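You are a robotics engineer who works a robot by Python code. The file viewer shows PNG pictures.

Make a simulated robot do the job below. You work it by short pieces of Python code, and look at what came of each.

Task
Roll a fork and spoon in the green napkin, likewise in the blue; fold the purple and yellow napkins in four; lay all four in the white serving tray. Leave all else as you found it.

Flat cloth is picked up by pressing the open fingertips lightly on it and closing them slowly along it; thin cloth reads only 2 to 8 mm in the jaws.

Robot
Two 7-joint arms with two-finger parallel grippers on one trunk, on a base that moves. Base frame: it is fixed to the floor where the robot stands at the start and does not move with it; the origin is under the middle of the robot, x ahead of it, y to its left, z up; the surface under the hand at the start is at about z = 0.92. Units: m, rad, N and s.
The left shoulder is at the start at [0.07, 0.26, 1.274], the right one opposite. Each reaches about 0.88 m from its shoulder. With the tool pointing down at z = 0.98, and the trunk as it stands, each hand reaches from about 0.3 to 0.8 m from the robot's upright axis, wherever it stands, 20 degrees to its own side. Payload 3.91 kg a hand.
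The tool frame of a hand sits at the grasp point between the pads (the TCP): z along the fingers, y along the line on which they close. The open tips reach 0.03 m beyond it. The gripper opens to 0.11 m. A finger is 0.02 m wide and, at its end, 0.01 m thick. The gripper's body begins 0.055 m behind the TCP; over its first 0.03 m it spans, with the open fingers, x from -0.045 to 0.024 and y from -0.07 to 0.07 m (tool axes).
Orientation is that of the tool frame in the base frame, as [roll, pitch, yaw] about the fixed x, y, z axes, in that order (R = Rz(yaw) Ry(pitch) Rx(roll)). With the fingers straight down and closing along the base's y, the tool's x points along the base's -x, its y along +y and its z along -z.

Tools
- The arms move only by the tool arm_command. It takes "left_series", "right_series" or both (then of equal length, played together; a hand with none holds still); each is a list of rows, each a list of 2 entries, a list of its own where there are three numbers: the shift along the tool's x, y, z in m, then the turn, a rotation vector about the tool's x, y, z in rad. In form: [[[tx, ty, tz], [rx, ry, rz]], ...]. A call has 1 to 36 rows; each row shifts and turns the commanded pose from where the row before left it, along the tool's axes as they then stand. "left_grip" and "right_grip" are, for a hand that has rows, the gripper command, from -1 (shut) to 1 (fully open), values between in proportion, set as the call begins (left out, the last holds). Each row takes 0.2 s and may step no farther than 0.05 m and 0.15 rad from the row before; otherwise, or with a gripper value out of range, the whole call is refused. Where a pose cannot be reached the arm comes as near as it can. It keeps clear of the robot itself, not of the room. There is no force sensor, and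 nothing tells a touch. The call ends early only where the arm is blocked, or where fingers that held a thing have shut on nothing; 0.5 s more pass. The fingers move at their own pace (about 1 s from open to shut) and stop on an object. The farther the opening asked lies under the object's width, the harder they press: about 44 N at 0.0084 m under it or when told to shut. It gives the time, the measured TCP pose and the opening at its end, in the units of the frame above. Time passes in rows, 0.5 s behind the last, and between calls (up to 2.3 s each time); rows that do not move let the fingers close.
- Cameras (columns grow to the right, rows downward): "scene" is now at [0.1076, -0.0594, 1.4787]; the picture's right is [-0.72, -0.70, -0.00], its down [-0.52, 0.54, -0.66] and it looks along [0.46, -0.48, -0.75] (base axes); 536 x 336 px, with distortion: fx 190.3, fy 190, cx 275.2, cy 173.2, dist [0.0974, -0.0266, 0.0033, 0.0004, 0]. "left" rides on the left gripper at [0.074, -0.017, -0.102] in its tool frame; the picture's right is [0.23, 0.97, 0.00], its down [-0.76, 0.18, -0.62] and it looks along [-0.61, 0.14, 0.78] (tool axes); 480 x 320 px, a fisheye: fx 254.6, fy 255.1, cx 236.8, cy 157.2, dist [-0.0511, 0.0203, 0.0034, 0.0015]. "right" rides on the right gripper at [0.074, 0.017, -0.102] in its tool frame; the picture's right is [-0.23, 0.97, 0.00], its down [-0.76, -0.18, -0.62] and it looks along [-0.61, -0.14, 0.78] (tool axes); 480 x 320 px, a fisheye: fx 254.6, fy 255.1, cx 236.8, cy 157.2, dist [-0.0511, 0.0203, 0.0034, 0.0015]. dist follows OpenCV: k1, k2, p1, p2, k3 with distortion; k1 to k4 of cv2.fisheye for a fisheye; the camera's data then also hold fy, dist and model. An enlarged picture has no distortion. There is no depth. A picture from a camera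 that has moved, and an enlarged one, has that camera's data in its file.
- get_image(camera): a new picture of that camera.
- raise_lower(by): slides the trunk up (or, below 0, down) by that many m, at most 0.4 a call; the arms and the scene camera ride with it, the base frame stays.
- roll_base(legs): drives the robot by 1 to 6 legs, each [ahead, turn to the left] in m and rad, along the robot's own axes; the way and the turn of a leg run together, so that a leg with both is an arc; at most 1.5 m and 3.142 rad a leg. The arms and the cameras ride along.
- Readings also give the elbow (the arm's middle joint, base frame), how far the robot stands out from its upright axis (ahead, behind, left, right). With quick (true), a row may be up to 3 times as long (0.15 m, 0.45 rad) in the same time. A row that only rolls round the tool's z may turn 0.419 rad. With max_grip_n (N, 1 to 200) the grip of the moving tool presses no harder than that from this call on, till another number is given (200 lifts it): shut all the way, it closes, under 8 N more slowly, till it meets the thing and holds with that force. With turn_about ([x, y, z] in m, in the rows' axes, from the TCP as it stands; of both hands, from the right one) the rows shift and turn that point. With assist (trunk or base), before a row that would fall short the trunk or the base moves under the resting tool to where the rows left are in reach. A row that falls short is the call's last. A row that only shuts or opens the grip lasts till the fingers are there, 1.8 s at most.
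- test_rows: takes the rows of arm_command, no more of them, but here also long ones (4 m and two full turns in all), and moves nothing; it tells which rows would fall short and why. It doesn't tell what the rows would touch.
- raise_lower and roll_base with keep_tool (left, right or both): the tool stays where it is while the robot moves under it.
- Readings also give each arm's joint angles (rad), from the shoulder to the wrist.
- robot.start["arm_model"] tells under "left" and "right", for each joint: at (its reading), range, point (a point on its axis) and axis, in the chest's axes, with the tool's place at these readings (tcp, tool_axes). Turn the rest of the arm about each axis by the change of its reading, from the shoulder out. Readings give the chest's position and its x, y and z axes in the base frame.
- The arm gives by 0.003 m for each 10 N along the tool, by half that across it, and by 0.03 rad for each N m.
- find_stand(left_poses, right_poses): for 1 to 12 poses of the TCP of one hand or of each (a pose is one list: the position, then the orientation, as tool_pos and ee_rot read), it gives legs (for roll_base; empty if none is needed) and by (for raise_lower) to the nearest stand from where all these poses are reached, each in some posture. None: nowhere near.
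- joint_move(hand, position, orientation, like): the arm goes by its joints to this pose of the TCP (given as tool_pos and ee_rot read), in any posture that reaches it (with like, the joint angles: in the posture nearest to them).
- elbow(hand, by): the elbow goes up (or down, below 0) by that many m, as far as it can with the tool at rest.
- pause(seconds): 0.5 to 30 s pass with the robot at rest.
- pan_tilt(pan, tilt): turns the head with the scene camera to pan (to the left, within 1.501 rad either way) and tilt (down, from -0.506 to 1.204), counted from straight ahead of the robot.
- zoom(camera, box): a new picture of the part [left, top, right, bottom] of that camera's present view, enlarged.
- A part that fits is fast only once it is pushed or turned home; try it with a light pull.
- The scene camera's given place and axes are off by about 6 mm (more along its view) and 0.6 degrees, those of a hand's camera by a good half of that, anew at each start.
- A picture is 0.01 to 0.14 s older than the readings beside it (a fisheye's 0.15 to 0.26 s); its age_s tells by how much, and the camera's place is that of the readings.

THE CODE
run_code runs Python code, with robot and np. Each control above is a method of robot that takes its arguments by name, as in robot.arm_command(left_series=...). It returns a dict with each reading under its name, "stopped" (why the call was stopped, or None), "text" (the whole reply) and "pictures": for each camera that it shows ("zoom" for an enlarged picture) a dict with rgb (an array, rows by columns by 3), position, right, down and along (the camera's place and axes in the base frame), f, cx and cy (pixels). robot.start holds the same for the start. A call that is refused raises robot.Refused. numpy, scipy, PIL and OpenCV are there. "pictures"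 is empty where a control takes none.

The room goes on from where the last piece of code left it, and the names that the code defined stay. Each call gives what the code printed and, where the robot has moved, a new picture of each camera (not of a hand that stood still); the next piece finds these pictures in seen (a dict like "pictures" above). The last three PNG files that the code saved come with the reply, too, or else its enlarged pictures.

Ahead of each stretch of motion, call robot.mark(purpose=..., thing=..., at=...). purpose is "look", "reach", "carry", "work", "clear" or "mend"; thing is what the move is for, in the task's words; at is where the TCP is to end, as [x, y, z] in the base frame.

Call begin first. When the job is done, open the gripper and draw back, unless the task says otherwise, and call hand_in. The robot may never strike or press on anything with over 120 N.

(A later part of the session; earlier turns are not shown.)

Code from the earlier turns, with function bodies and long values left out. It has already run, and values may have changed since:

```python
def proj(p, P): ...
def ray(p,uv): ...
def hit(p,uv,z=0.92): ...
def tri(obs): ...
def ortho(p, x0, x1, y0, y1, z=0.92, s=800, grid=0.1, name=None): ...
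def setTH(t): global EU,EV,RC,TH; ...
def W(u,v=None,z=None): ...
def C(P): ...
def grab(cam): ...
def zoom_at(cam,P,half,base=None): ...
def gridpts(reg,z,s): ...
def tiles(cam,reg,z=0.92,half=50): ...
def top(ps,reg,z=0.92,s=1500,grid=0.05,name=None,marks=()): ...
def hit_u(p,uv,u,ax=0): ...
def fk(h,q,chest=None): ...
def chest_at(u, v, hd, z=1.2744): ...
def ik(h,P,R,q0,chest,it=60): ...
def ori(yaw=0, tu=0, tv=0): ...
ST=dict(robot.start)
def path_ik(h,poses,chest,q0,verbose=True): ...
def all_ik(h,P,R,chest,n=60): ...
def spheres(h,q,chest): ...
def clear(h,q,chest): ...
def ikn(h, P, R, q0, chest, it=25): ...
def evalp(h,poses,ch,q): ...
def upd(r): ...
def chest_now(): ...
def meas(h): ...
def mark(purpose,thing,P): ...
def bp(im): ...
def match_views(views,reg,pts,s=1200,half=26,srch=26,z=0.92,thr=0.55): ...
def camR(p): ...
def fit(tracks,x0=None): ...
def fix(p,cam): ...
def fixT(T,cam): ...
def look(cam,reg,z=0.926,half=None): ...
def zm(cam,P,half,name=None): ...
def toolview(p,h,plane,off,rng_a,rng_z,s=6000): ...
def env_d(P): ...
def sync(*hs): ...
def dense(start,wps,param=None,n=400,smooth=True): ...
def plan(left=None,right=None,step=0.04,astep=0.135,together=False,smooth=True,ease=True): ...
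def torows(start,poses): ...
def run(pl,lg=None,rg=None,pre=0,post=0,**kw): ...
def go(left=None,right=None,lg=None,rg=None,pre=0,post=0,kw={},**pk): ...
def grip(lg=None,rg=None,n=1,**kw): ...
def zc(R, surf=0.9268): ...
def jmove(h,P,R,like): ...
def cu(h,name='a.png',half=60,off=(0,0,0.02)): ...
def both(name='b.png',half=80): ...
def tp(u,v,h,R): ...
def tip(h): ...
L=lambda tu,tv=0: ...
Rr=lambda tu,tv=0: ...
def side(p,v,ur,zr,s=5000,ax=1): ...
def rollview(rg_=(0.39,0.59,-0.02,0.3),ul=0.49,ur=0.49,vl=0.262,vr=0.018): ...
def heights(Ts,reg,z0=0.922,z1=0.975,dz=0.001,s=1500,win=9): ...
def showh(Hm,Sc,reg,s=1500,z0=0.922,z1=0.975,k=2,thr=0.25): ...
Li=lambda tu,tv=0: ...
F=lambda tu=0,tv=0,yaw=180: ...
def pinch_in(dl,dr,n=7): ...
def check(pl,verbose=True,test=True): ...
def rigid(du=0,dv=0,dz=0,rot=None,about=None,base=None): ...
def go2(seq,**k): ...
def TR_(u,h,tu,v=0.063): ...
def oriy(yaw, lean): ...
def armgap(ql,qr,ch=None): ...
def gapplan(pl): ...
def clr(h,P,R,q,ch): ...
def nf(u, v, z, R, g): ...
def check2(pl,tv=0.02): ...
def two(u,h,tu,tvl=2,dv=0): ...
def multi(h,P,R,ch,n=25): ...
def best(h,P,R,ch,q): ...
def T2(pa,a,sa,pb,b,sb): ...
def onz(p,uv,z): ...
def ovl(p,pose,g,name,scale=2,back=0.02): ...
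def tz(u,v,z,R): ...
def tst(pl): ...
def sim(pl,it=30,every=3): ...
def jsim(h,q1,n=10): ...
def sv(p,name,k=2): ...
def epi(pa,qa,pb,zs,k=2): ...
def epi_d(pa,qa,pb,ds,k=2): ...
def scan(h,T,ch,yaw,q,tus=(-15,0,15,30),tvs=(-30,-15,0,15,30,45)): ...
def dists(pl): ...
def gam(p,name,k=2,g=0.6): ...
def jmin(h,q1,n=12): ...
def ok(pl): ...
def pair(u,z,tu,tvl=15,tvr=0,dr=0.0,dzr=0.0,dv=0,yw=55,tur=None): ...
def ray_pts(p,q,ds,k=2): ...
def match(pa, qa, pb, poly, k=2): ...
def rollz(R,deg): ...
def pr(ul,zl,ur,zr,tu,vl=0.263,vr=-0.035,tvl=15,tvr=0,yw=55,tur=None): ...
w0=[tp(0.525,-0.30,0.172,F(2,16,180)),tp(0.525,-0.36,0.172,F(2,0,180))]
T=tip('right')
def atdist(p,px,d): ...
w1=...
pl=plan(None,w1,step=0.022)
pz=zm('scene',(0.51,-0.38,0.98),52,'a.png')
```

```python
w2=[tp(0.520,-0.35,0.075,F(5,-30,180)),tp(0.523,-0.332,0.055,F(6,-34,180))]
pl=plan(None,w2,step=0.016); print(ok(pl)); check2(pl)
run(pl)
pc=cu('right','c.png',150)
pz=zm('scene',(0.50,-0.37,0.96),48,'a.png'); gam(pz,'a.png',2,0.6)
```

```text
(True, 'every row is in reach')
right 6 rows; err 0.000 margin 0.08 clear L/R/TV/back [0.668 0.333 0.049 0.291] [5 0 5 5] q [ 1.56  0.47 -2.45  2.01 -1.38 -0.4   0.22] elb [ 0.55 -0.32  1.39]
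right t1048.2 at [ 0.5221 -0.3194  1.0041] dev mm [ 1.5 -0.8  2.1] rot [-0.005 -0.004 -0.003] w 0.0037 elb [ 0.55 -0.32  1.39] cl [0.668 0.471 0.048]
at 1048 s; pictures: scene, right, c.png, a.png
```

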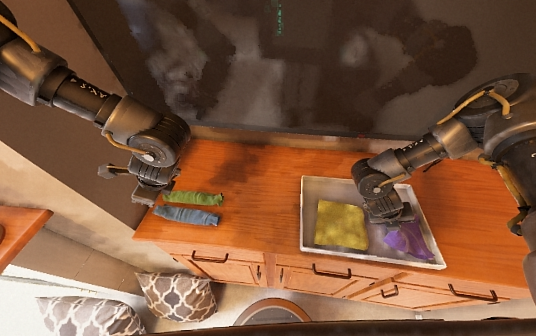

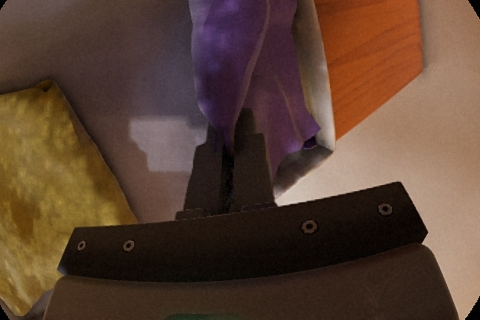

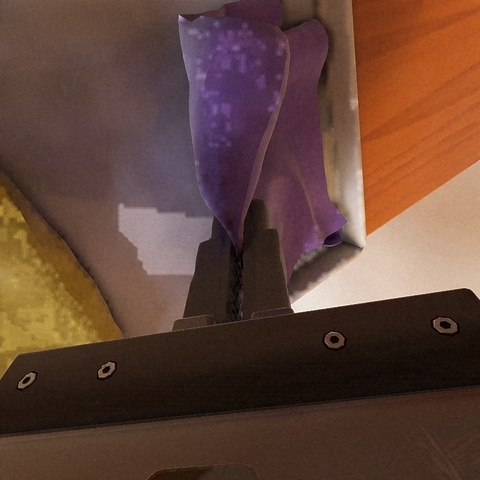

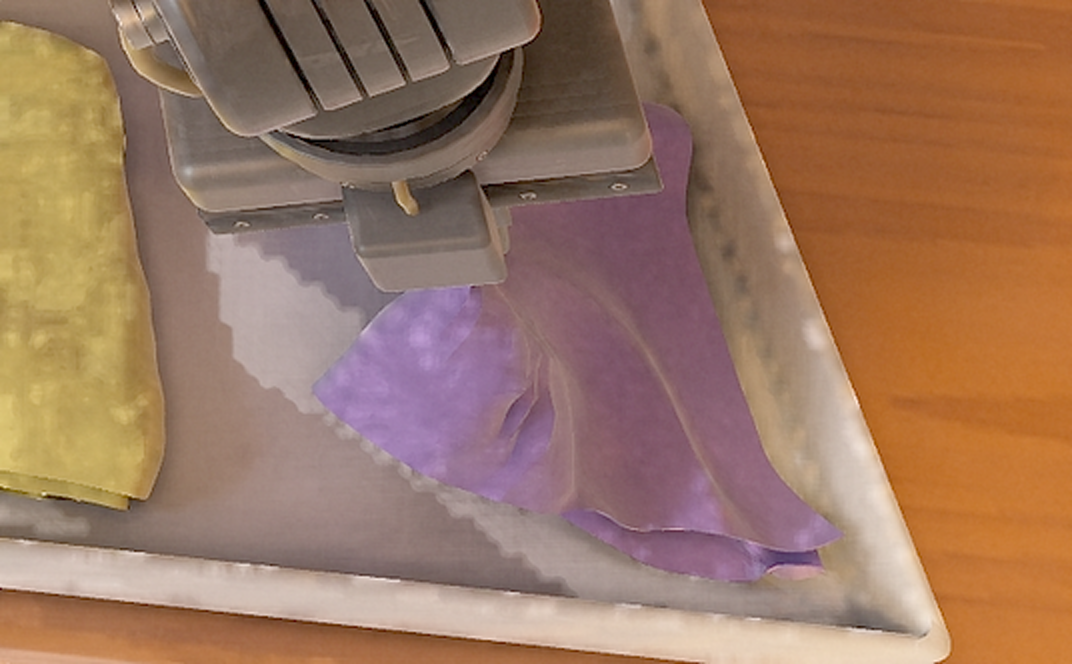

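```python
for n,px,z in [('top corner',(840,538),.94),('2nd',(822,567),.935),('near',(680,575),.932),('near',(570,515),.94),('loop',(315,392),.955),('far R',(690,125),.94),('yellow',(165,430),.95),('yellow',(120,100),.95),('rim front in',(700,610),.957),('rim corner',(945,650),.957)]:
    print(n,np.round(onz(pz,(px[0]/2,px[1]/2),z),3))
for px,z in [((180,15),.94),((283,5),.935),((325,30),.94),((290,45),.985),((190,30),.98),((345,222),.94)]:
    print(px,np.round(onz(pc,px,z),3))
w3=[tp(0.529,-0.32,0.04,F(6,-36,180)),tp(0.533,-0.312,0.027,F(5,-38,180))]
pl=plan(None,w3,step=0.01); print(ok(pl)); check2(pl)
run(pl)
pc=cu('right','c.png',150)
pz=zm('scene',(0.50,-0.37,0.96),48,'a.png'); gam(pz,'a.png',2,0.6)
```

```text
top corner [ 0.458 -0.453  0.94 ]
2nd [ 0.451 -0.448  0.935]
near [ 0.444 -0.406  0.932]
near [ 0.456 -0.373  0.94 ]
loop [ 0.48  -0.297  0.955]
far R [ 0.596 -0.453  0.94 ]
yellow [ 0.464 -0.251  0.95 ]
yellow [ 0.577 -0.255  0.95 ]
rim front in [ 0.426 -0.393  0.957]
rim corner [ 0.423 -0.459  0.957]
(180, 15) [ 0.618 -0.354  0.94 ]
(283, 5) [ 0.613 -0.422  0.935]
(325, 30) [ 0.596 -0.449  0.94 ]
(290, 45) [ 0.591 -0.38   0.985]
(190, 30) [ 0.605 -0.337  0.98 ]
(345, 222) [ 0.455 -0.45   0.94 ]
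(True, 'every row is in reach')
right 5 rows; err 0.000 margin 0.07 clear L/R/TV/back [0.632 0.474 0.043 0.285] [4 0 4 4] q [ 1.48  0.35 -2.46  1.86 -1.39 -0.33  0.21] elb [ 0.56 -0.28  1.36]
right t1049.7 at [ 0.5326 -0.2988  0.9753] dev mm [ 1.6 -1.5  2.3] rot [-0.002 -0.003 -0.003] w 0.0037 elb [ 0.56 -0.28  1.36] cl [0.633 0.512 0.042]
at 1050 s; pictures: scene, right, c.png, a.png
```

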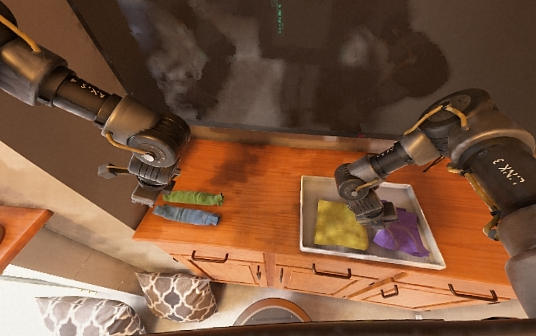

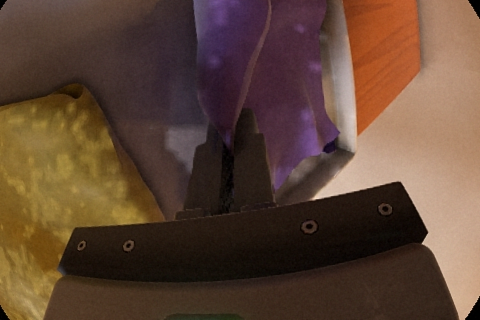

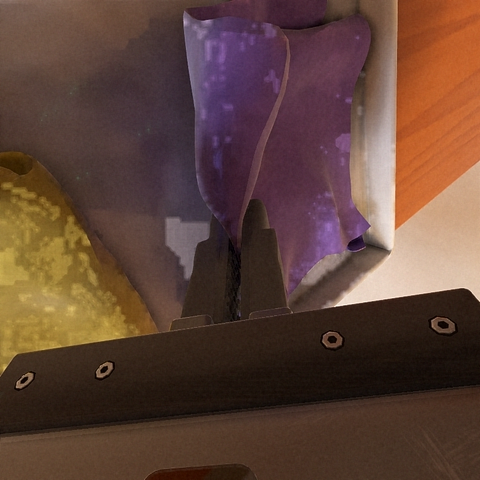

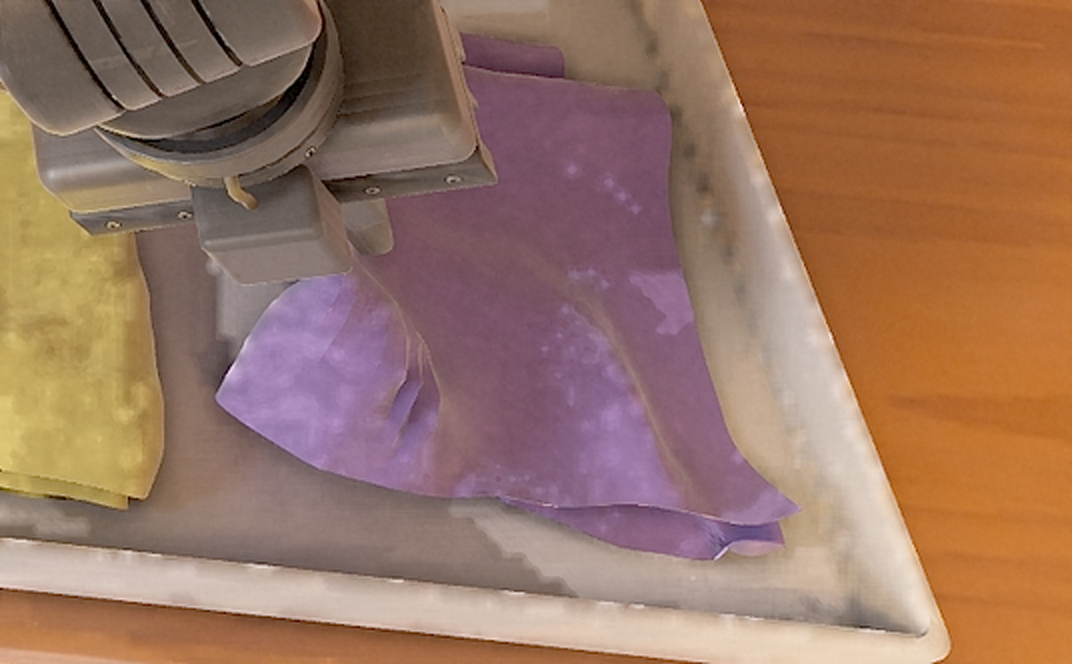

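```python
mark('clear','purple napkin',(0.52,-0.2,1.07))
w4=[tp(0.533,-0.288,0.038,F(5,-38,180)),tp(0.533,-0.262,0.066,F(5,-36,180)),tp(0.528,-0.235,0.115,F(4,-22,180))]
pl=plan(None,w4,step=0.016); print(ok(pl)); check2(pl)
grip(None,0.022,2,max_grip_n=25)
run(pl)
pc=cu('right','c.png',150)
pz=zm('scene',(0.52,-0.34,0.95),52,'a.png'); gam(pz,'a.png',2,0.6)
```

```text
(True, 'every row is in reach')
right 9 rows; err 0.000 margin 0.07 clear L/R/TV/back [0.591 0.493 0.035 0.277] [4 8 4 4] q [ 1.77  0.41 -2.36  2.16 -1.27 -0.19  0.26] elb [ 0.56 -0.3   1.46]
right t1050.7 at [ 0.5328 -0.2987  0.9751] dev mm [ 1.7 -1.4  2.1] rot [-0.002 -0.003 -0.003] w 0.0217 elb [ 0.56 -0.28  1.36] cl [0.634 0.511 0.042]
right t1053.0 at [ 0.5277 -0.2267  1.0664] dev mm [ 1.3 -0.7  2. ] rot [-0.003 -0.004  0.002] w 0.0217 elb [ 0.56 -0.3   1.46] cl [0.624 0.49  0.045]
at 1053 s; pictures: scene, right, c.png, a.png
```

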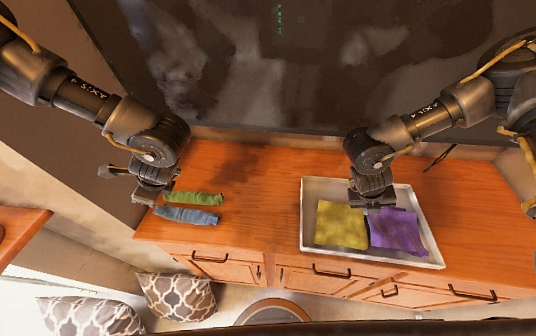

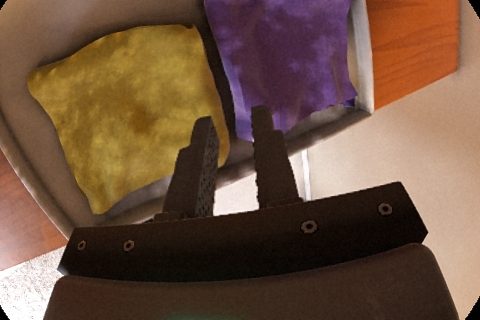

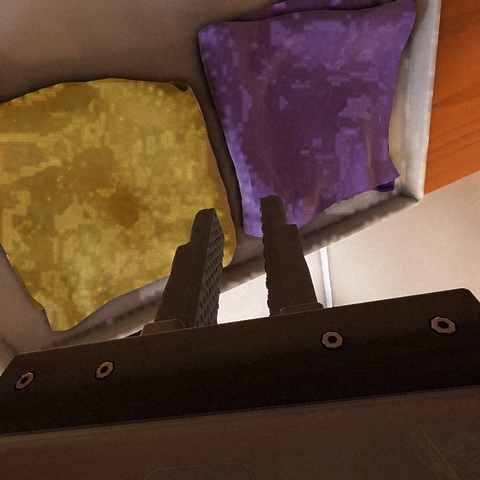

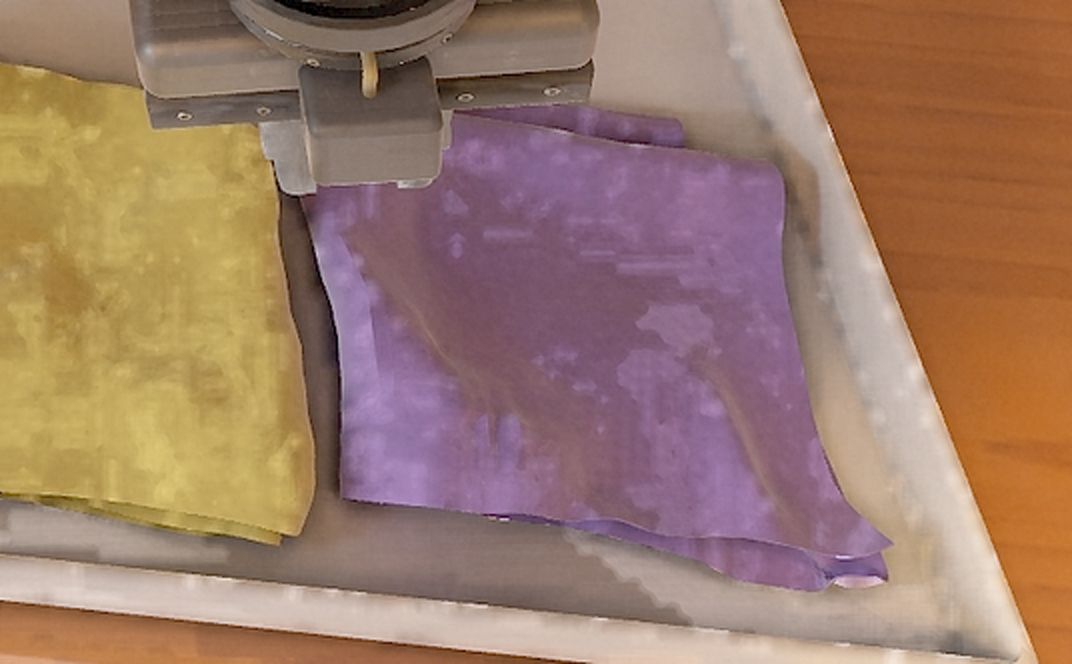

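```python
for n,px,z in [('P near L',(342,497),.94),('P near R',(892,545),.94),('P 2nd',(888,580),.935),('P far R',(783,165),.94),('P bottom far',(683,120),.935),('P L',(303,197),.95)]:
    print(n,np.round(onz(pz,(px[0]/2,px[1]/2),z),3))
pz=zm('scene',(0.53,0.40,0.94),42,'a.png'); gam(pz,'a.png',2,0.7)
pl_=zm('left',(0.53,0.44,0.94),120,'b.png'); gam(pl_,'b.png',2,0.7)
pt=zm('scene',(0.64,-0.25,0.94),75,'c.png'); gam(pt,'c.png',2,0.8)
```

```text
P near L [ 0.461 -0.262  0.94 ]
P near R [ 0.466 -0.441  0.94 ]
P 2nd [ 0.456 -0.439  0.935]
P far R [ 0.606 -0.45   0.94 ]
P bottom far [ 0.625 -0.421  0.935]
P L [ 0.567 -0.264  0.95 ]
at 1053 s; pictures: a.png, b.png, c.png
```

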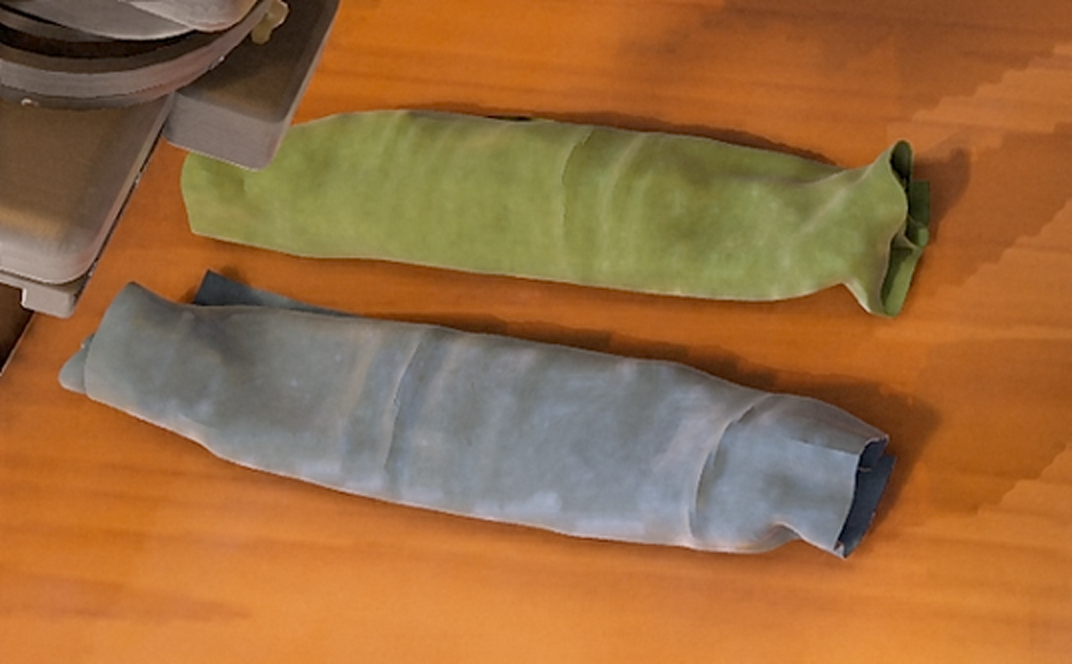

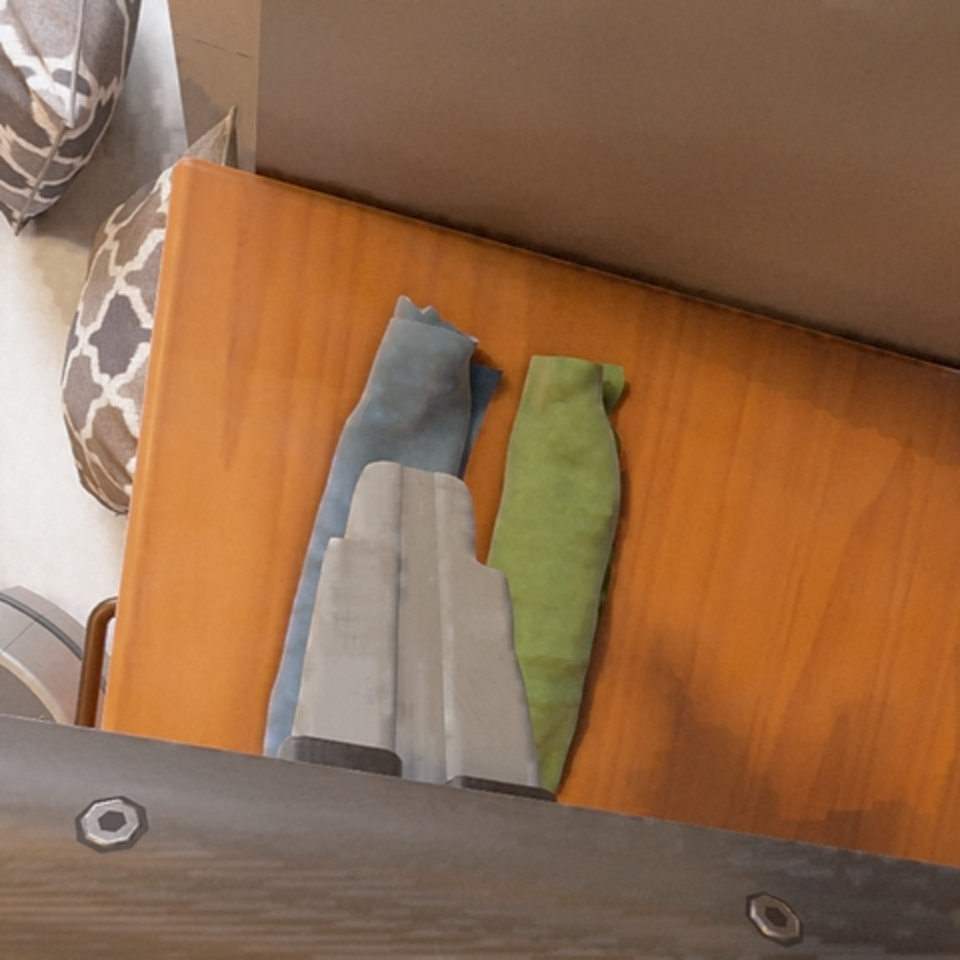

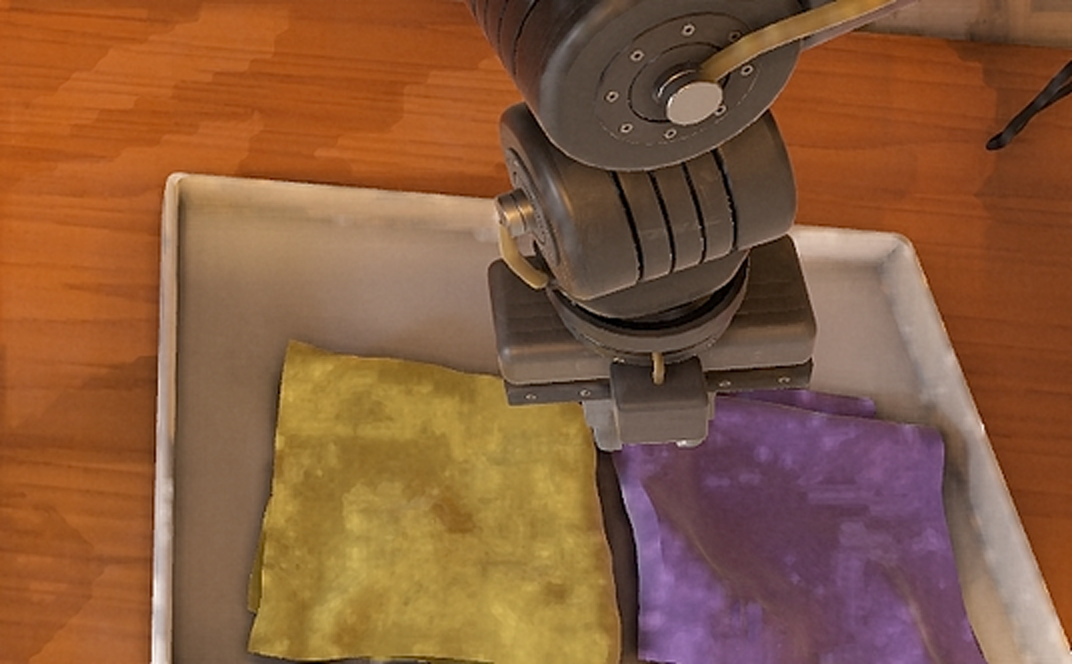

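```python
for n,px,z in [('B R front',(843,557),.935),('B R top',(862,447),.958),('B R back',(893,457),.928),('B R back top',(888,438),.95),('B front',(750,553),.935),('B back',(770,393),.95),('B front',(500,525),.935),('B back',(500,335),.95),('B front',(220,455),.935),('B L',(62,380),.935),('B L',(132,283),.95),('B tail',(208,270),.927),('G R front',(885,317),.93),('G R top',(902,142),.96),('G R back',(928,185),.93),('G neck f',(845,285),.935),('G neck b',(850,170),.95),('G front',(600,285),.935),('G back',(600,125),.95),('G L',(190,230),.935),('G L',(185,160),.95)]:
    print(n,np.round(onz(pz,(px[0]/2,px[1]/2),z),3))
for n,px,z in [('rim BL',(175,175),.957),('rim BR',(905,237),.957),('rim back in',(400,200),.957),('floor back',(400,228),.931),('floor back',(850,268),.931),('Y far L',(292,342),.935),('Y far',(490,375),.94),('P far',(730,393),.935),('P far',(872,400),.935)]:
    print(n,np.round(onz(pt,(px[0]/2,px[1]/2),z),3))
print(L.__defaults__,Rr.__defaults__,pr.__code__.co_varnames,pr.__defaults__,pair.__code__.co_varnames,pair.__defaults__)
```

```text
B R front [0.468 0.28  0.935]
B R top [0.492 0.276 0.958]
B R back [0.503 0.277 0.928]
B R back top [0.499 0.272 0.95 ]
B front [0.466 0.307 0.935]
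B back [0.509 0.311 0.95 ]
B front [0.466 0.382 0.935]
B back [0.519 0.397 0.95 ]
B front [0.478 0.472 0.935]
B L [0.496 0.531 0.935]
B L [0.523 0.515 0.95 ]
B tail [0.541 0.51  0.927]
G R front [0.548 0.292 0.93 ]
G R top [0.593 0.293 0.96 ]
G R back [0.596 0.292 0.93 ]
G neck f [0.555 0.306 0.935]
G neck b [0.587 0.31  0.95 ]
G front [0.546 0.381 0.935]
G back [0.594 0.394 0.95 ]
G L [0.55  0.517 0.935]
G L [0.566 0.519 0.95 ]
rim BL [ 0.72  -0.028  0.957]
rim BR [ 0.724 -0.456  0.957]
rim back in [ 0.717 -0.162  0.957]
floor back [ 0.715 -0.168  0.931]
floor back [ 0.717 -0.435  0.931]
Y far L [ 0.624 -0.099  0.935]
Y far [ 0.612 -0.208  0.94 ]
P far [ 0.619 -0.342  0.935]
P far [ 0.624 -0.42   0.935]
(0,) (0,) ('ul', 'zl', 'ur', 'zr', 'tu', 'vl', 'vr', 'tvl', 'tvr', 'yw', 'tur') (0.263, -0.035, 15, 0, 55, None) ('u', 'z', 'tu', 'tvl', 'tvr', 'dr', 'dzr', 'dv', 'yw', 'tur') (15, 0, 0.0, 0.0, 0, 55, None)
at 1053 s; pictures: none, as the robot has not moved
```

```python
Rg=ori(86,4,22)
print(np.round(Rr(4,22),3)); print(np.round(Rg,3))
wr=[tz(0.51,-0.08,1.075,ori(150,4,-4)),tz(0.495,0.10,1.06,ori(110,4,12)),tp(0.488,0.235,0.078,ori(90,4,21)),tp(0.487,0.272,0.052,Rg)]
pl=plan(None,wr,step=0.045); print(ok(pl)); check2(pl); gapplan(pl); sim(pl)
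pl2=plan(None,wr+[tp(0.487,0.29,0.006,Rg)],step=0.045); print(ok(pl2)); check2(pl2); gapplan(pl2)
```

```text
[[ 0.013 -0.998  0.068]
 [-0.927  0.013  0.374]
 [-0.374 -0.068 -0.925]]
[[-0.056 -0.996  0.068]
 [-0.924  0.078  0.374]
 [-0.378 -0.042 -0.925]]
(True, 'every row is in reach')
right 16 rows; err 0.000 margin 0.17 clear L/R/TV/back [0.273 0.496 0.039 0.281] [15  0  8  8] q [ 1.34 -0.23 -1.9   1.37 -0.88 -0.29  1.75] elb [ 0.51 -0.05  1.32]
arm gap min 0.048 at row 15, end 0.048
r 0 0.000 0.22 [ 1.78  0.4  -2.34  2.17 -1.25 -0.16  0.33] elb [ 0.56 -0.29  1.47] wr [ 0.51 -0.15  1.25] [0.62 0.5  0.04]
r 3 0.000 0.31 [ 1.83  0.32 -2.21  2.2  -1.13 -0.1   0.76] elb [ 0.56 -0.26  1.49] wr [ 0.5  -0.09  1.28] [0.58 0.53 0.04]
r 6 0.000 0.38 [ 1.8   0.21 -2.11  2.13 -1.05 -0.11  1.16] elb [ 0.56 -0.22  1.48] wr [ 0.49 -0.03  1.29] [0.51 0.57 0.04]
r 9 0.000 0.47 [ 1.71  0.1  -2.02  2.01 -1.   -0.17  1.53] elb [ 0.56 -0.17  1.46] wr [0.49 0.03 1.28] [0.44 0.61 0.04]
r 12 0.000 0.34 [ 1.54 -0.06 -1.92  1.74 -0.98 -0.25  1.75] elb [ 0.55 -0.11  1.39] wr [0.48 0.12 1.24] [0.36 0.63 0.05]
r 15 0.000 0.19 [ 1.26 -0.21 -1.77  1.34 -0.98 -0.37  1.65] elb [ 0.51 -0.06  1.3 ] wr [0.47 0.19 1.18] [0.27 0.63 0.09]
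(True, 'every row is in reach')
right 17 rows; err 0.000 margin 0.11 clear L/R/TV/back [0.255 0.496 0.039 0.281] [16  0  8  8] q [ 1.23 -0.29 -1.92  1.17 -0.83 -0.29  1.61] elb [ 0.49 -0.04  1.29]
arm gap min 0.047 at row 14, end 0.056
at 1053 s; pictures: scene
```

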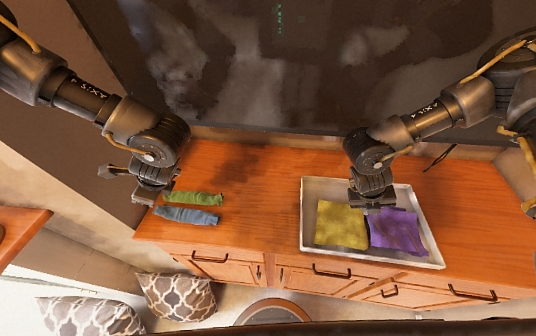

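```python
mark('reach','blue napkin roll',(0.486,0.281,0.955))
run(pl,rg=0.06)
pc=cu('right','c.png',110); gam(pc,'c.png',2,0.7)
```

```text
right t1056.7 at [0.4868 0.2621 1.0015] dev mm [ 1.4 -0.9  0.1] rot [-0.006 -0.005 -0.001] w 0.0597 elb [ 0.51 -0.05  1.33] cl [0.273 0.628 0.087]
at 1057 s; pictures: scene, right, c.png
```

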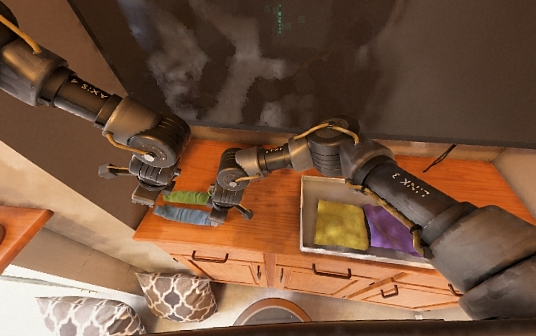

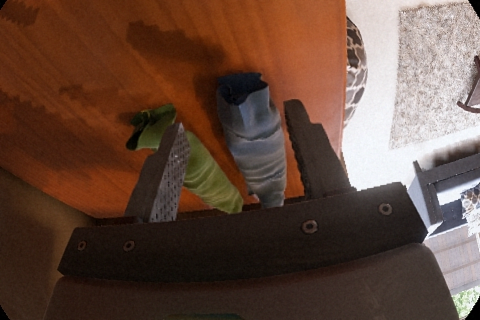

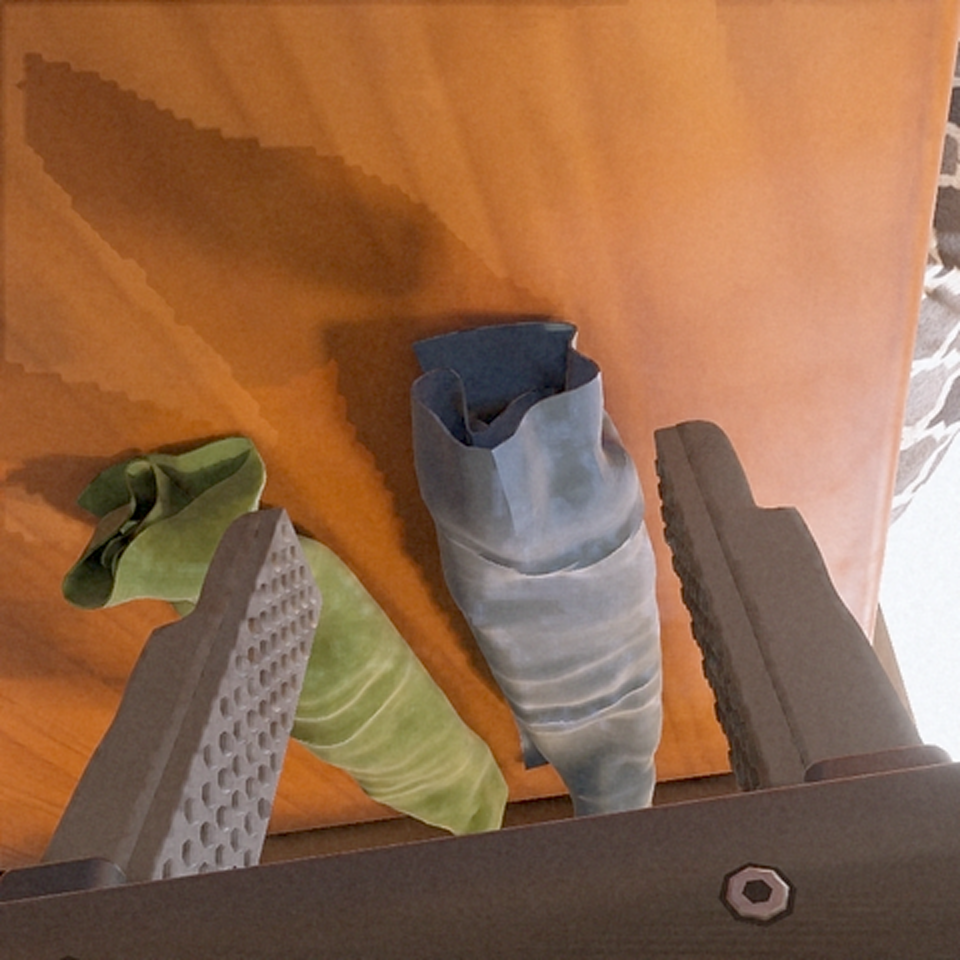

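```python
for n,px,z in [('tail far',(415,345),.927),('tail near',(575,325),.927),('top far',(412,385),.95),('top',(495,450),.96),('top near',(600,370),.945),('bulge near',(642,500),.938),('far side',(440,560),.938),('green front',(262,470),.935)]:
    print(n,np.round(onz(pc,(px[0]/2,px[1]/2),z),4))
go(None,[tp(0.487,0.287,0.022,Rg),tp(0.487,0.294,0.0065,Rg)],step=0.016)
pc=cu('right','c.png',80); gam(pc,'c.png',2,0.7)
```

```text
tail far [0.5021 0.2758 0.927 ]
tail near [0.4701 0.281  0.927 ]
top far [0.4983 0.2647 0.95  ]
top [0.4863 0.2749 0.96  ]
top near [0.4661 0.2767 0.945 ]
bulge near [0.4644 0.327  0.938 ]
far side [0.5172 0.3348 0.938 ]
green front [0.5446 0.2921 0.935 ]
right t1058.2 at [0.4873 0.2831 0.9558] dev mm [ 1.9 -1.9 -0.1] rot [-0.002 -0.003  0.   ] w 0.0597 elb [ 0.49 -0.03  1.3 ] cl [0.252 0.628 0.11 ]
at 1058 s; pictures: scene, right, c.png
```

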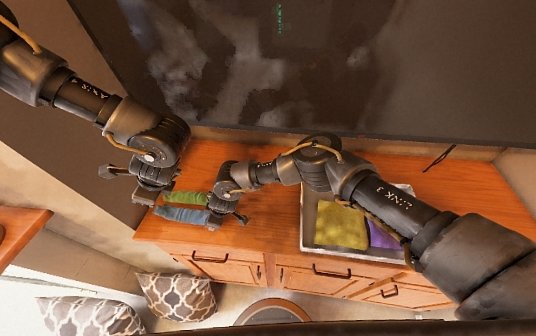

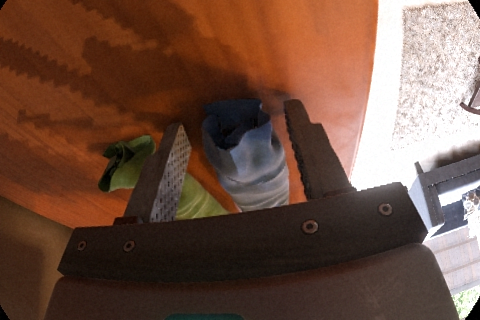

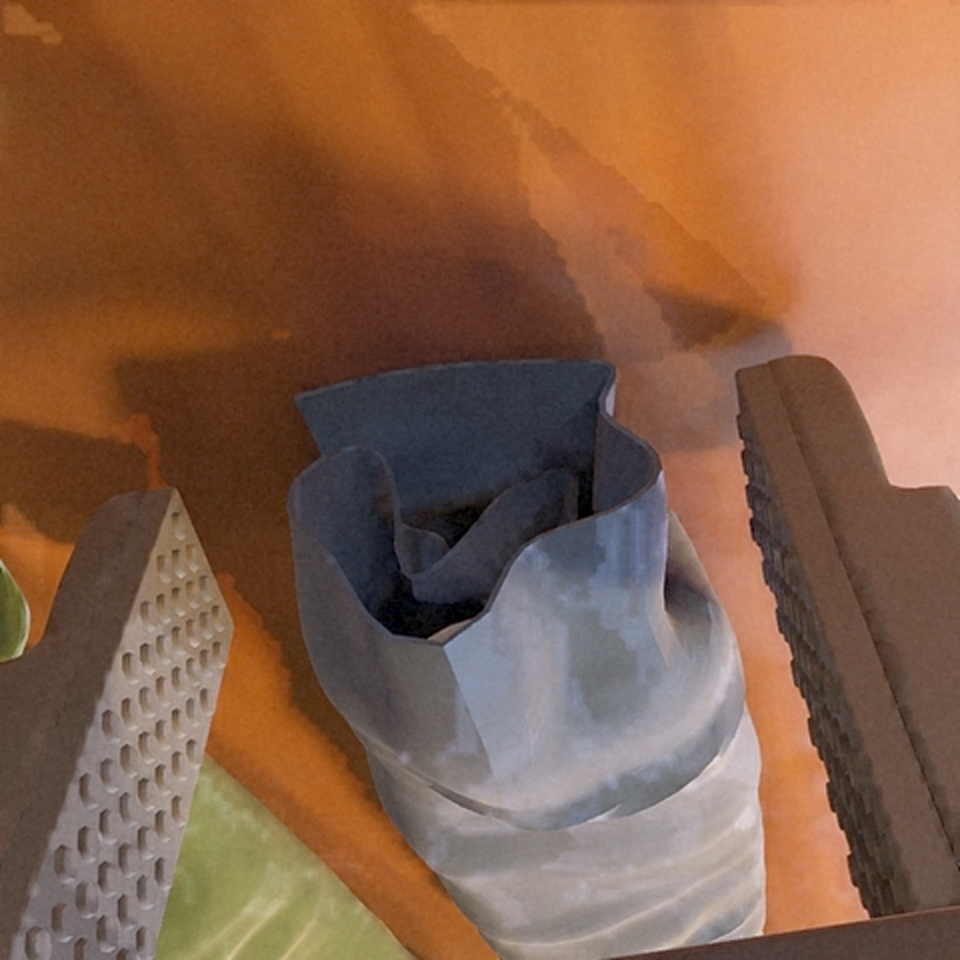

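```python
go(None,[tp(0.486,0.295,0.0052,Rg)],step=0.01)
grip(None,0.0,1,max_grip_n=7)
print(ST['right_width'],tip('right'))
grip(None,0.0,1,max_grip_n=28)
print(ST['right_width'])
pc=cu('right','c.png',80); gam(pc,'c.png',2,0.7)
pz=zm('scene',(0.53,0.38,0.94),42,'a.png'); gam(pz,'a.png',2,0.7)
```

```text
right t1058.7 at [0.4862 0.2844 0.9543] dev mm [ 1.9 -1.6 -0.3] rot [-0.002 -0.003  0.   ] w 0.0597 elb [ 0.49 -0.03  1.3 ] cl [0.251 0.628 0.111]
right t1062.7 at [0.4863 0.2846 0.9542] dev mm [ 1.9 -1.4 -0.4] rot [-0.004 -0.001  0.001] w 0.0031 elb [ 0.49 -0.03  1.3 ] cl [0.251 0.628 0.111]
0.0031 [0.48793922 0.29347026 0.93197198]
right t1063.2 at [0.4863 0.2847 0.9541] dev mm [ 2.  -1.3 -0.5] rot [-0.004 -0.001  0.001] w 0.0032 elb [ 0.49 -0.03  1.3 ] cl [0.25  0.628 0.112]
0.0032
at 1063 s; pictures: scene, right, c.png, a.png
```

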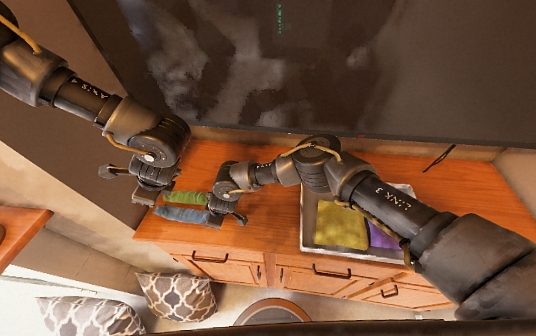

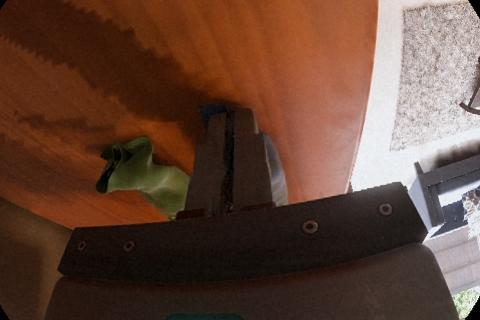

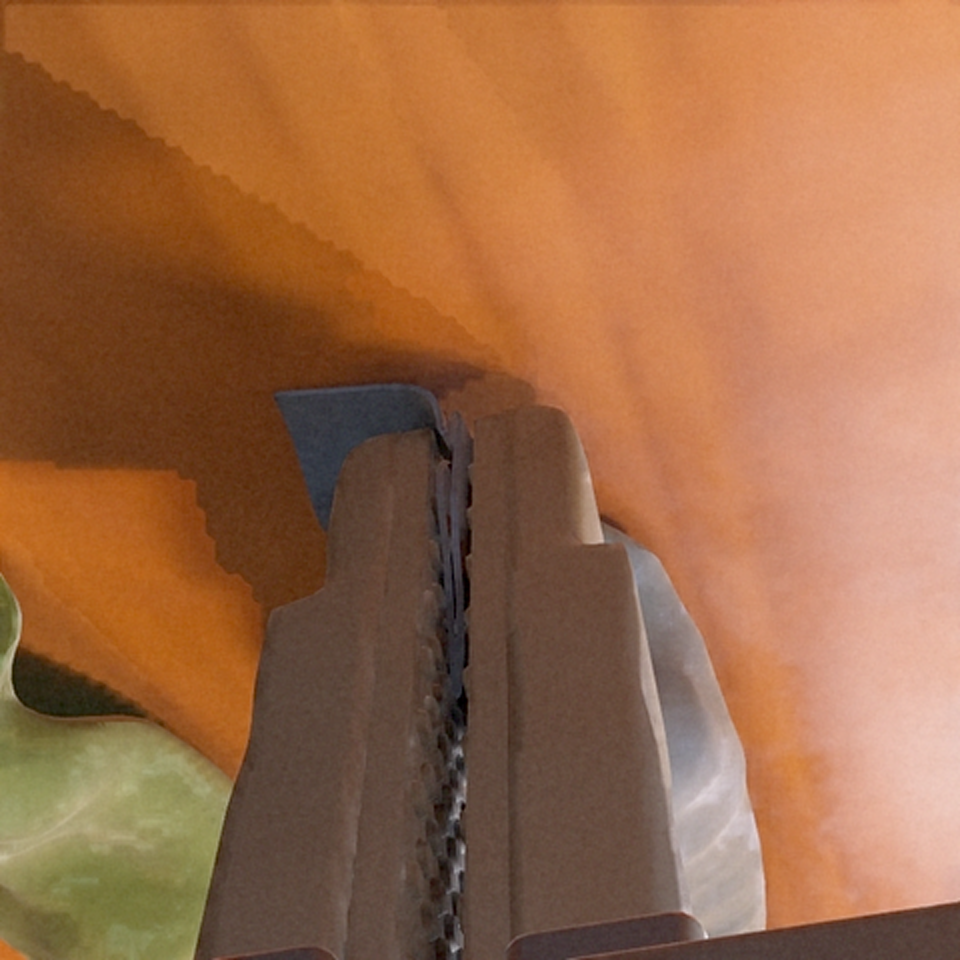

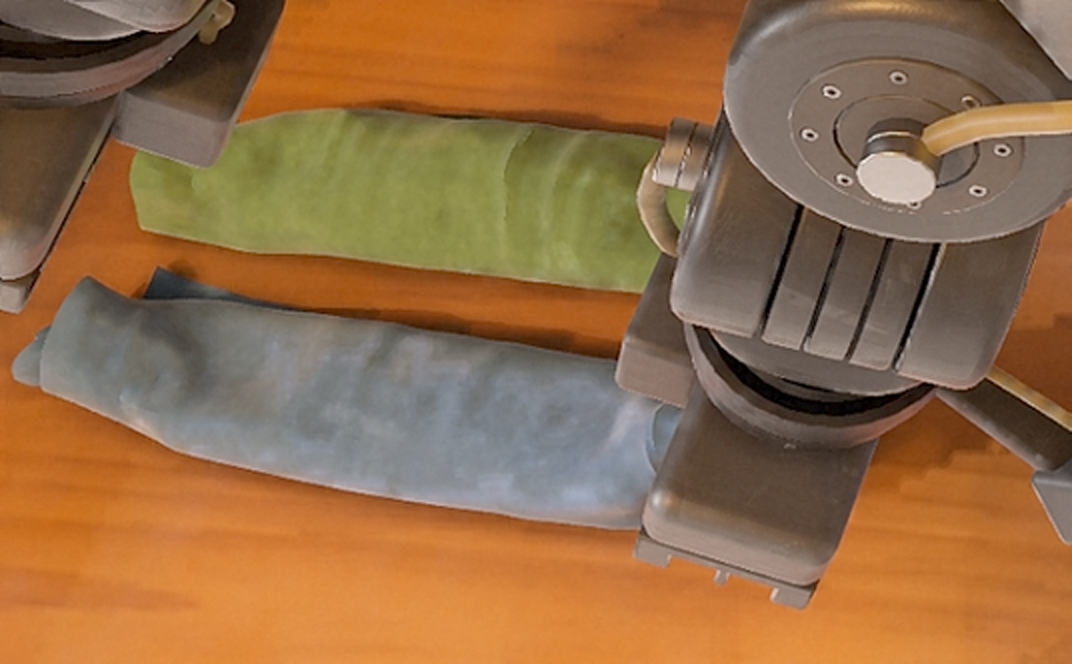

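```python
Rg2=ori(87,5,14)
wr=[tp(0.484,0.25,0.009,Rg),tp(0.478,0.14,0.009,ori(86,4,18)),tp(0.473,0.03,0.008,Rg2)]
Rl=ori(266,6,2)
wl=[tz(0.475,0.43,1.11,L(6,32)),tz(0.48,0.37,1.09,L(6,23)),tz(0.488,0.29,1.04,ori(267,6,9)),tp(0.492,0.252,0.06,Rl)]
pl=plan(wl,wr,step=0.022,together=True); print(ok(pl)); check2(pl); gapplan(pl)
print(np.round(Rl,3))
for wl_ in ([tz(0.48,0.37,1.09,L(6,23)),tz(0.488,0.29,1.04,ori(267,6,9)),tp(0.492,0.252,0.06,Rl)],):
    pl2=plan(wl_,wr,step=0.022); print(ok(pl2)); check2(pl2); gapplan(pl2)
```

```text
Traceback (most recent call last):
  File "code482", line 5, in <module>
    pl=plan(wl,wr,step=0.022,together=True); print(ok(pl)); check2(pl); gapplan(pl)
  File "code17", line 29, in plan
    P,R,pm=dense(CMD[h],w,param if together else None,smooth=smooth);param=pm;D[h]=(P,R)
           ~~~~~^^^^^^^^^^^^^^^^^^^^^^^^^^^^^^^^^^^^^^^^^^^^^^^^^^^^
  File "code17", line 21, in dense
    P=PchipInterpolator(param,Ps)(t) if smooth and len(Ps)>2 else np.stack([np.interp(t,param,Ps[:,i]) for i in range(3)],1)
      ~~~~~~~~~~~~~~~~~^^^^^^^^^^
ValueError: The length of `y` along `axis`=0 doesn't match the length of `x`
at 1063 s; pictures: none, as the robot has not moved
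```

```python
wr=[tp(0.484,0.25,0.009,Rg),tp(0.480,0.17,0.009,ori(86,4,19)),tp(0.476,0.085,0.009,ori(87,5,16)),tp(0.473,0.03,0.008,Rg2)]
wl=[tz(0.476,0.425,1.108,L(6,31)),tz(0.48,0.37,1.09,L(6,23)),tz(0.488,0.295,1.045,ori(267,6,10)),tp(0.492,0.252,0.062,Rl)]
pl=plan(wl,wr,step=0.022,together=True); print(ok(pl)); check2(pl); gapplan(pl)
print(np.round(Rl,3))
```

```text
(True, 'every row is in reach')
left 14 rows; err 0.000 margin 0.14 clear L/R/TV/back [0.037 1.057 0.138 0.365] [13 13  6 13] q [ 1.58  0.32 -2.16  1.97 -1.04 -0.32  1.38] elb [0.45 0.44 1.4 ]
right 14 rows; err 0.000 margin 0.12 clear L/R/TV/back [0.26  0.543 0.056 0.298] [ 0 13 13 13] q [ 1.26  0.29 -1.95  1.94 -0.98 -0.57  1.72] elb [ 0.54 -0.25  1.29]
arm gap min 0.057 at row 0, end 0.157
[[ 0.068  0.992  0.105]
 [ 0.997 -0.072  0.035]
 [ 0.042  0.102 -0.994]]
at 1063 s; pictures: scene
```

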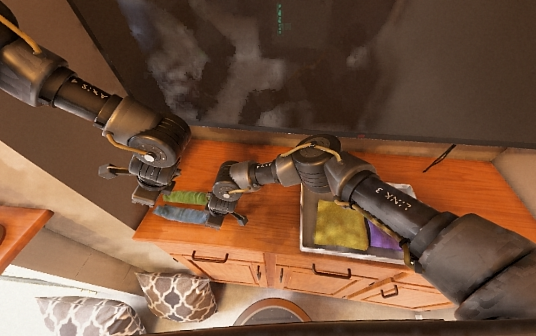

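```python
mark('carry','blue napkin roll',(0.472,0.024,0.958))
run(pl,lg=0.064)
print(ST['right_width'])
pl_=cu('left','b.png',110); gam(pl_,'b.png',2,0.7)
pz=zm('scene',(0.50,0.15,0.94),50,'a.png'); gam(pz,'a.png',2,0.7)
```

```text
left t1066.5 at [0.4891 0.2533 1.012 ] dev mm [-0.4  2.1 -1.1] rot [-0.002 -0.002  0.003] w 0.0642 elb [0.45 0.44 1.4 ] cl [0.035 1.059 0.14 ]
right t1066.5 at [0.4727 0.0229 0.9589] dev mm [ 1.7 -1.3  0.5] rot [-0.005 -0.004  0.   ] w 0.0032 elb [ 0.55 -0.23  1.32] cl [0.503 0.56  0.047]
0.0032
at 1067 s; pictures: scene, right, left, b.png, a.png
```

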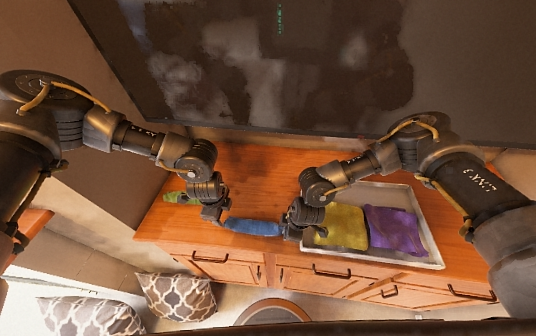

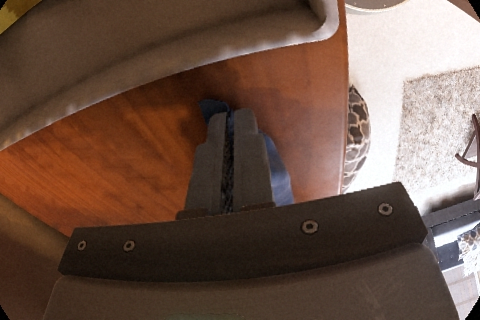

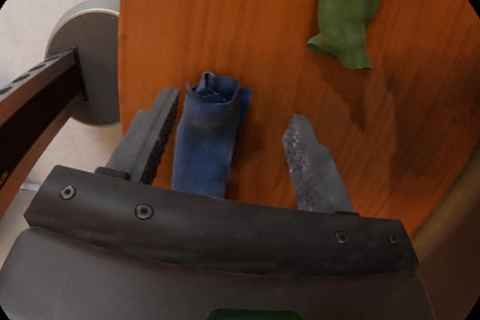

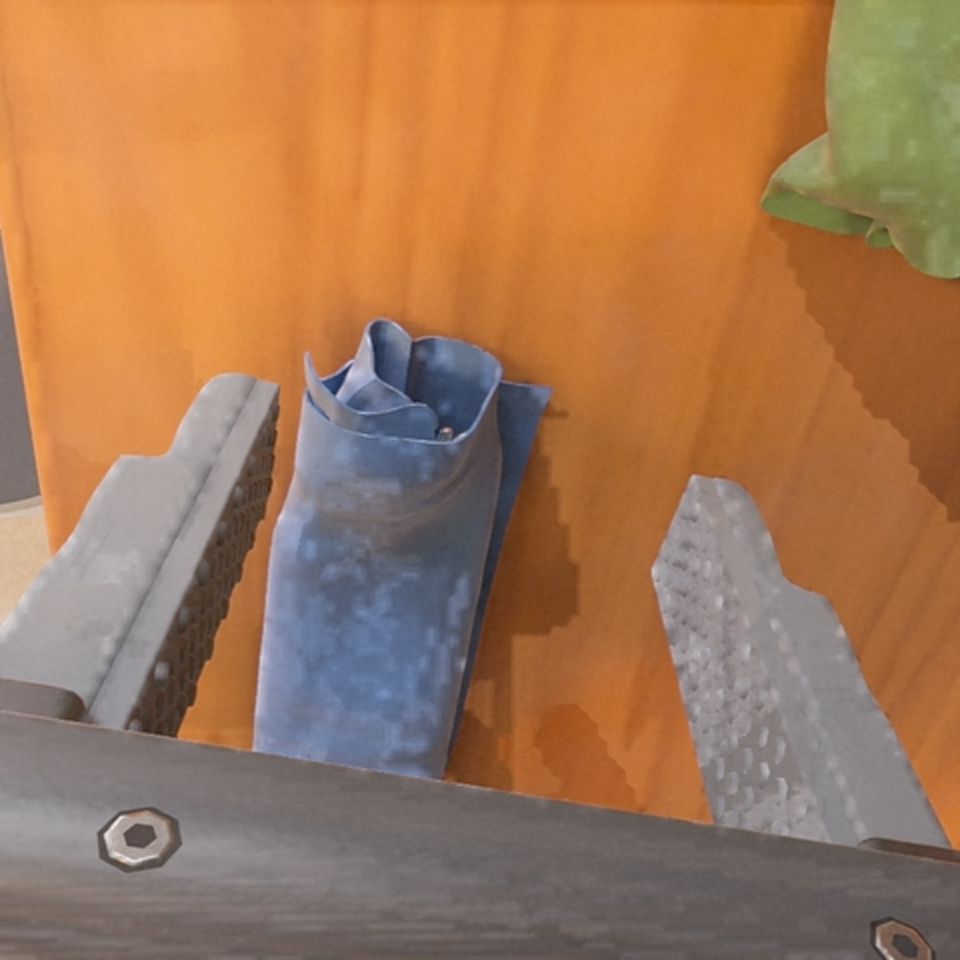

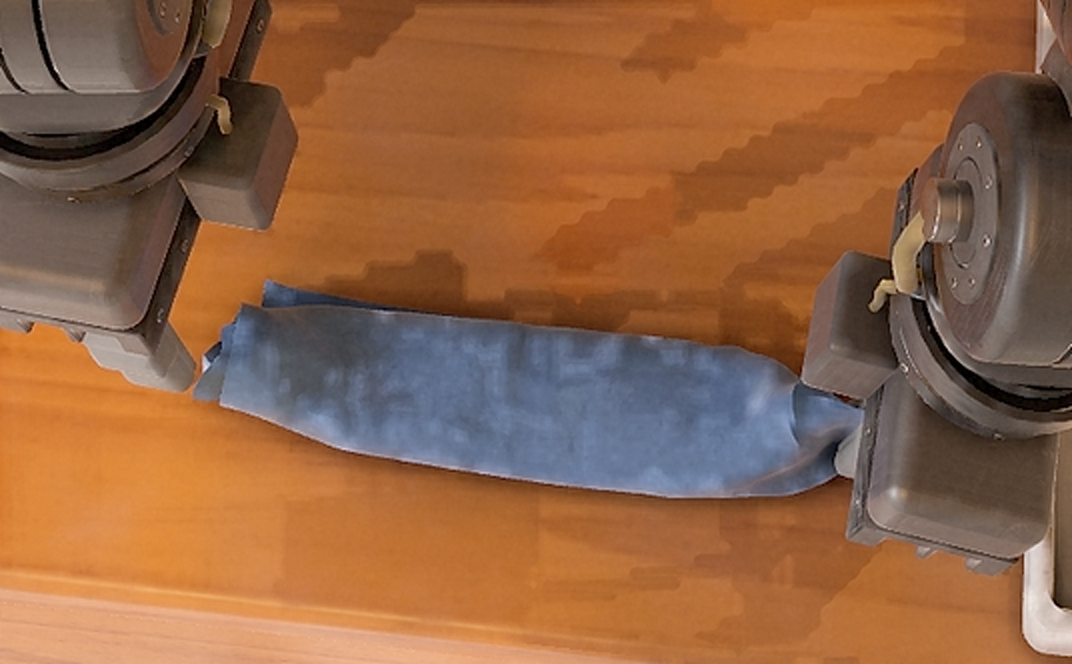

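```python
for n,px,z in [('tail',(552,387),.927),('rim far',(500,370),.94),('rim top',(400,440),.956),('rim near',(305,390),.945),('inner',(308,352),.945),('inner loop',(380,320),.94),('bottom',(450,340),.93),('metal',(447,432),.932),('metal',(447,432),.94),('near side',(278,520),.938),('far side',(490,560),.938),('near',(255,740),.938),('far',(447,770),.938)]:
    print(n,np.round(onz(pl_,(px[0]/2,px[1]/2),z),4))
for n,px,z in [('tail',(267,281),.927),('rim top far',(243,305),.95),('rim near',(220,405),.94),('inner',(195,400),.94),('inner',(203,358),.94),('near',(340,450),.935),('near',(680,497),.935),('far',(400,311),.95),('far',(740,348),.95)]:
    print(n,np.round(onz(pz,(px[0]/2,px[1]/2),z),4))
pb=zm('left',(0.482,0.25,0.94),32,'b.png'); gam(pb,'b.png',2,0.7)
```

```text
tail [0.516  0.2508 0.927 ]
rim far [0.5013 0.258  0.94  ]
rim top [0.4815 0.248  0.956 ]
rim near [0.4631 0.2512 0.945 ]
inner [0.4633 0.2588 0.945 ]
inner loop [0.4764 0.2649 0.94  ]
bottom [0.4917 0.2593 0.93  ]
metal [0.4936 0.2397 0.932 ]
metal [0.4925 0.2434 0.94  ]
near side [0.4583 0.2173 0.938 ]
far side [0.5074 0.2113 0.938 ]
near [0.4541 0.1492 0.938 ]
far [0.507  0.1404 0.938 ]
tail [0.5149 0.2479 0.927 ]
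rim top far [0.4948 0.2468 0.95  ]
rim near [0.4627 0.2479 0.94  ]
inner [0.4635 0.2568 0.94  ]
inner [0.4785 0.2583 0.94  ]
near [0.4539 0.205  0.935 ]
near [0.4512 0.089  0.935 ]
far [0.4989 0.1926 0.95  ]
far [0.4991 0.0746 0.95  ]
at 1067 s; pictures: b.png
```

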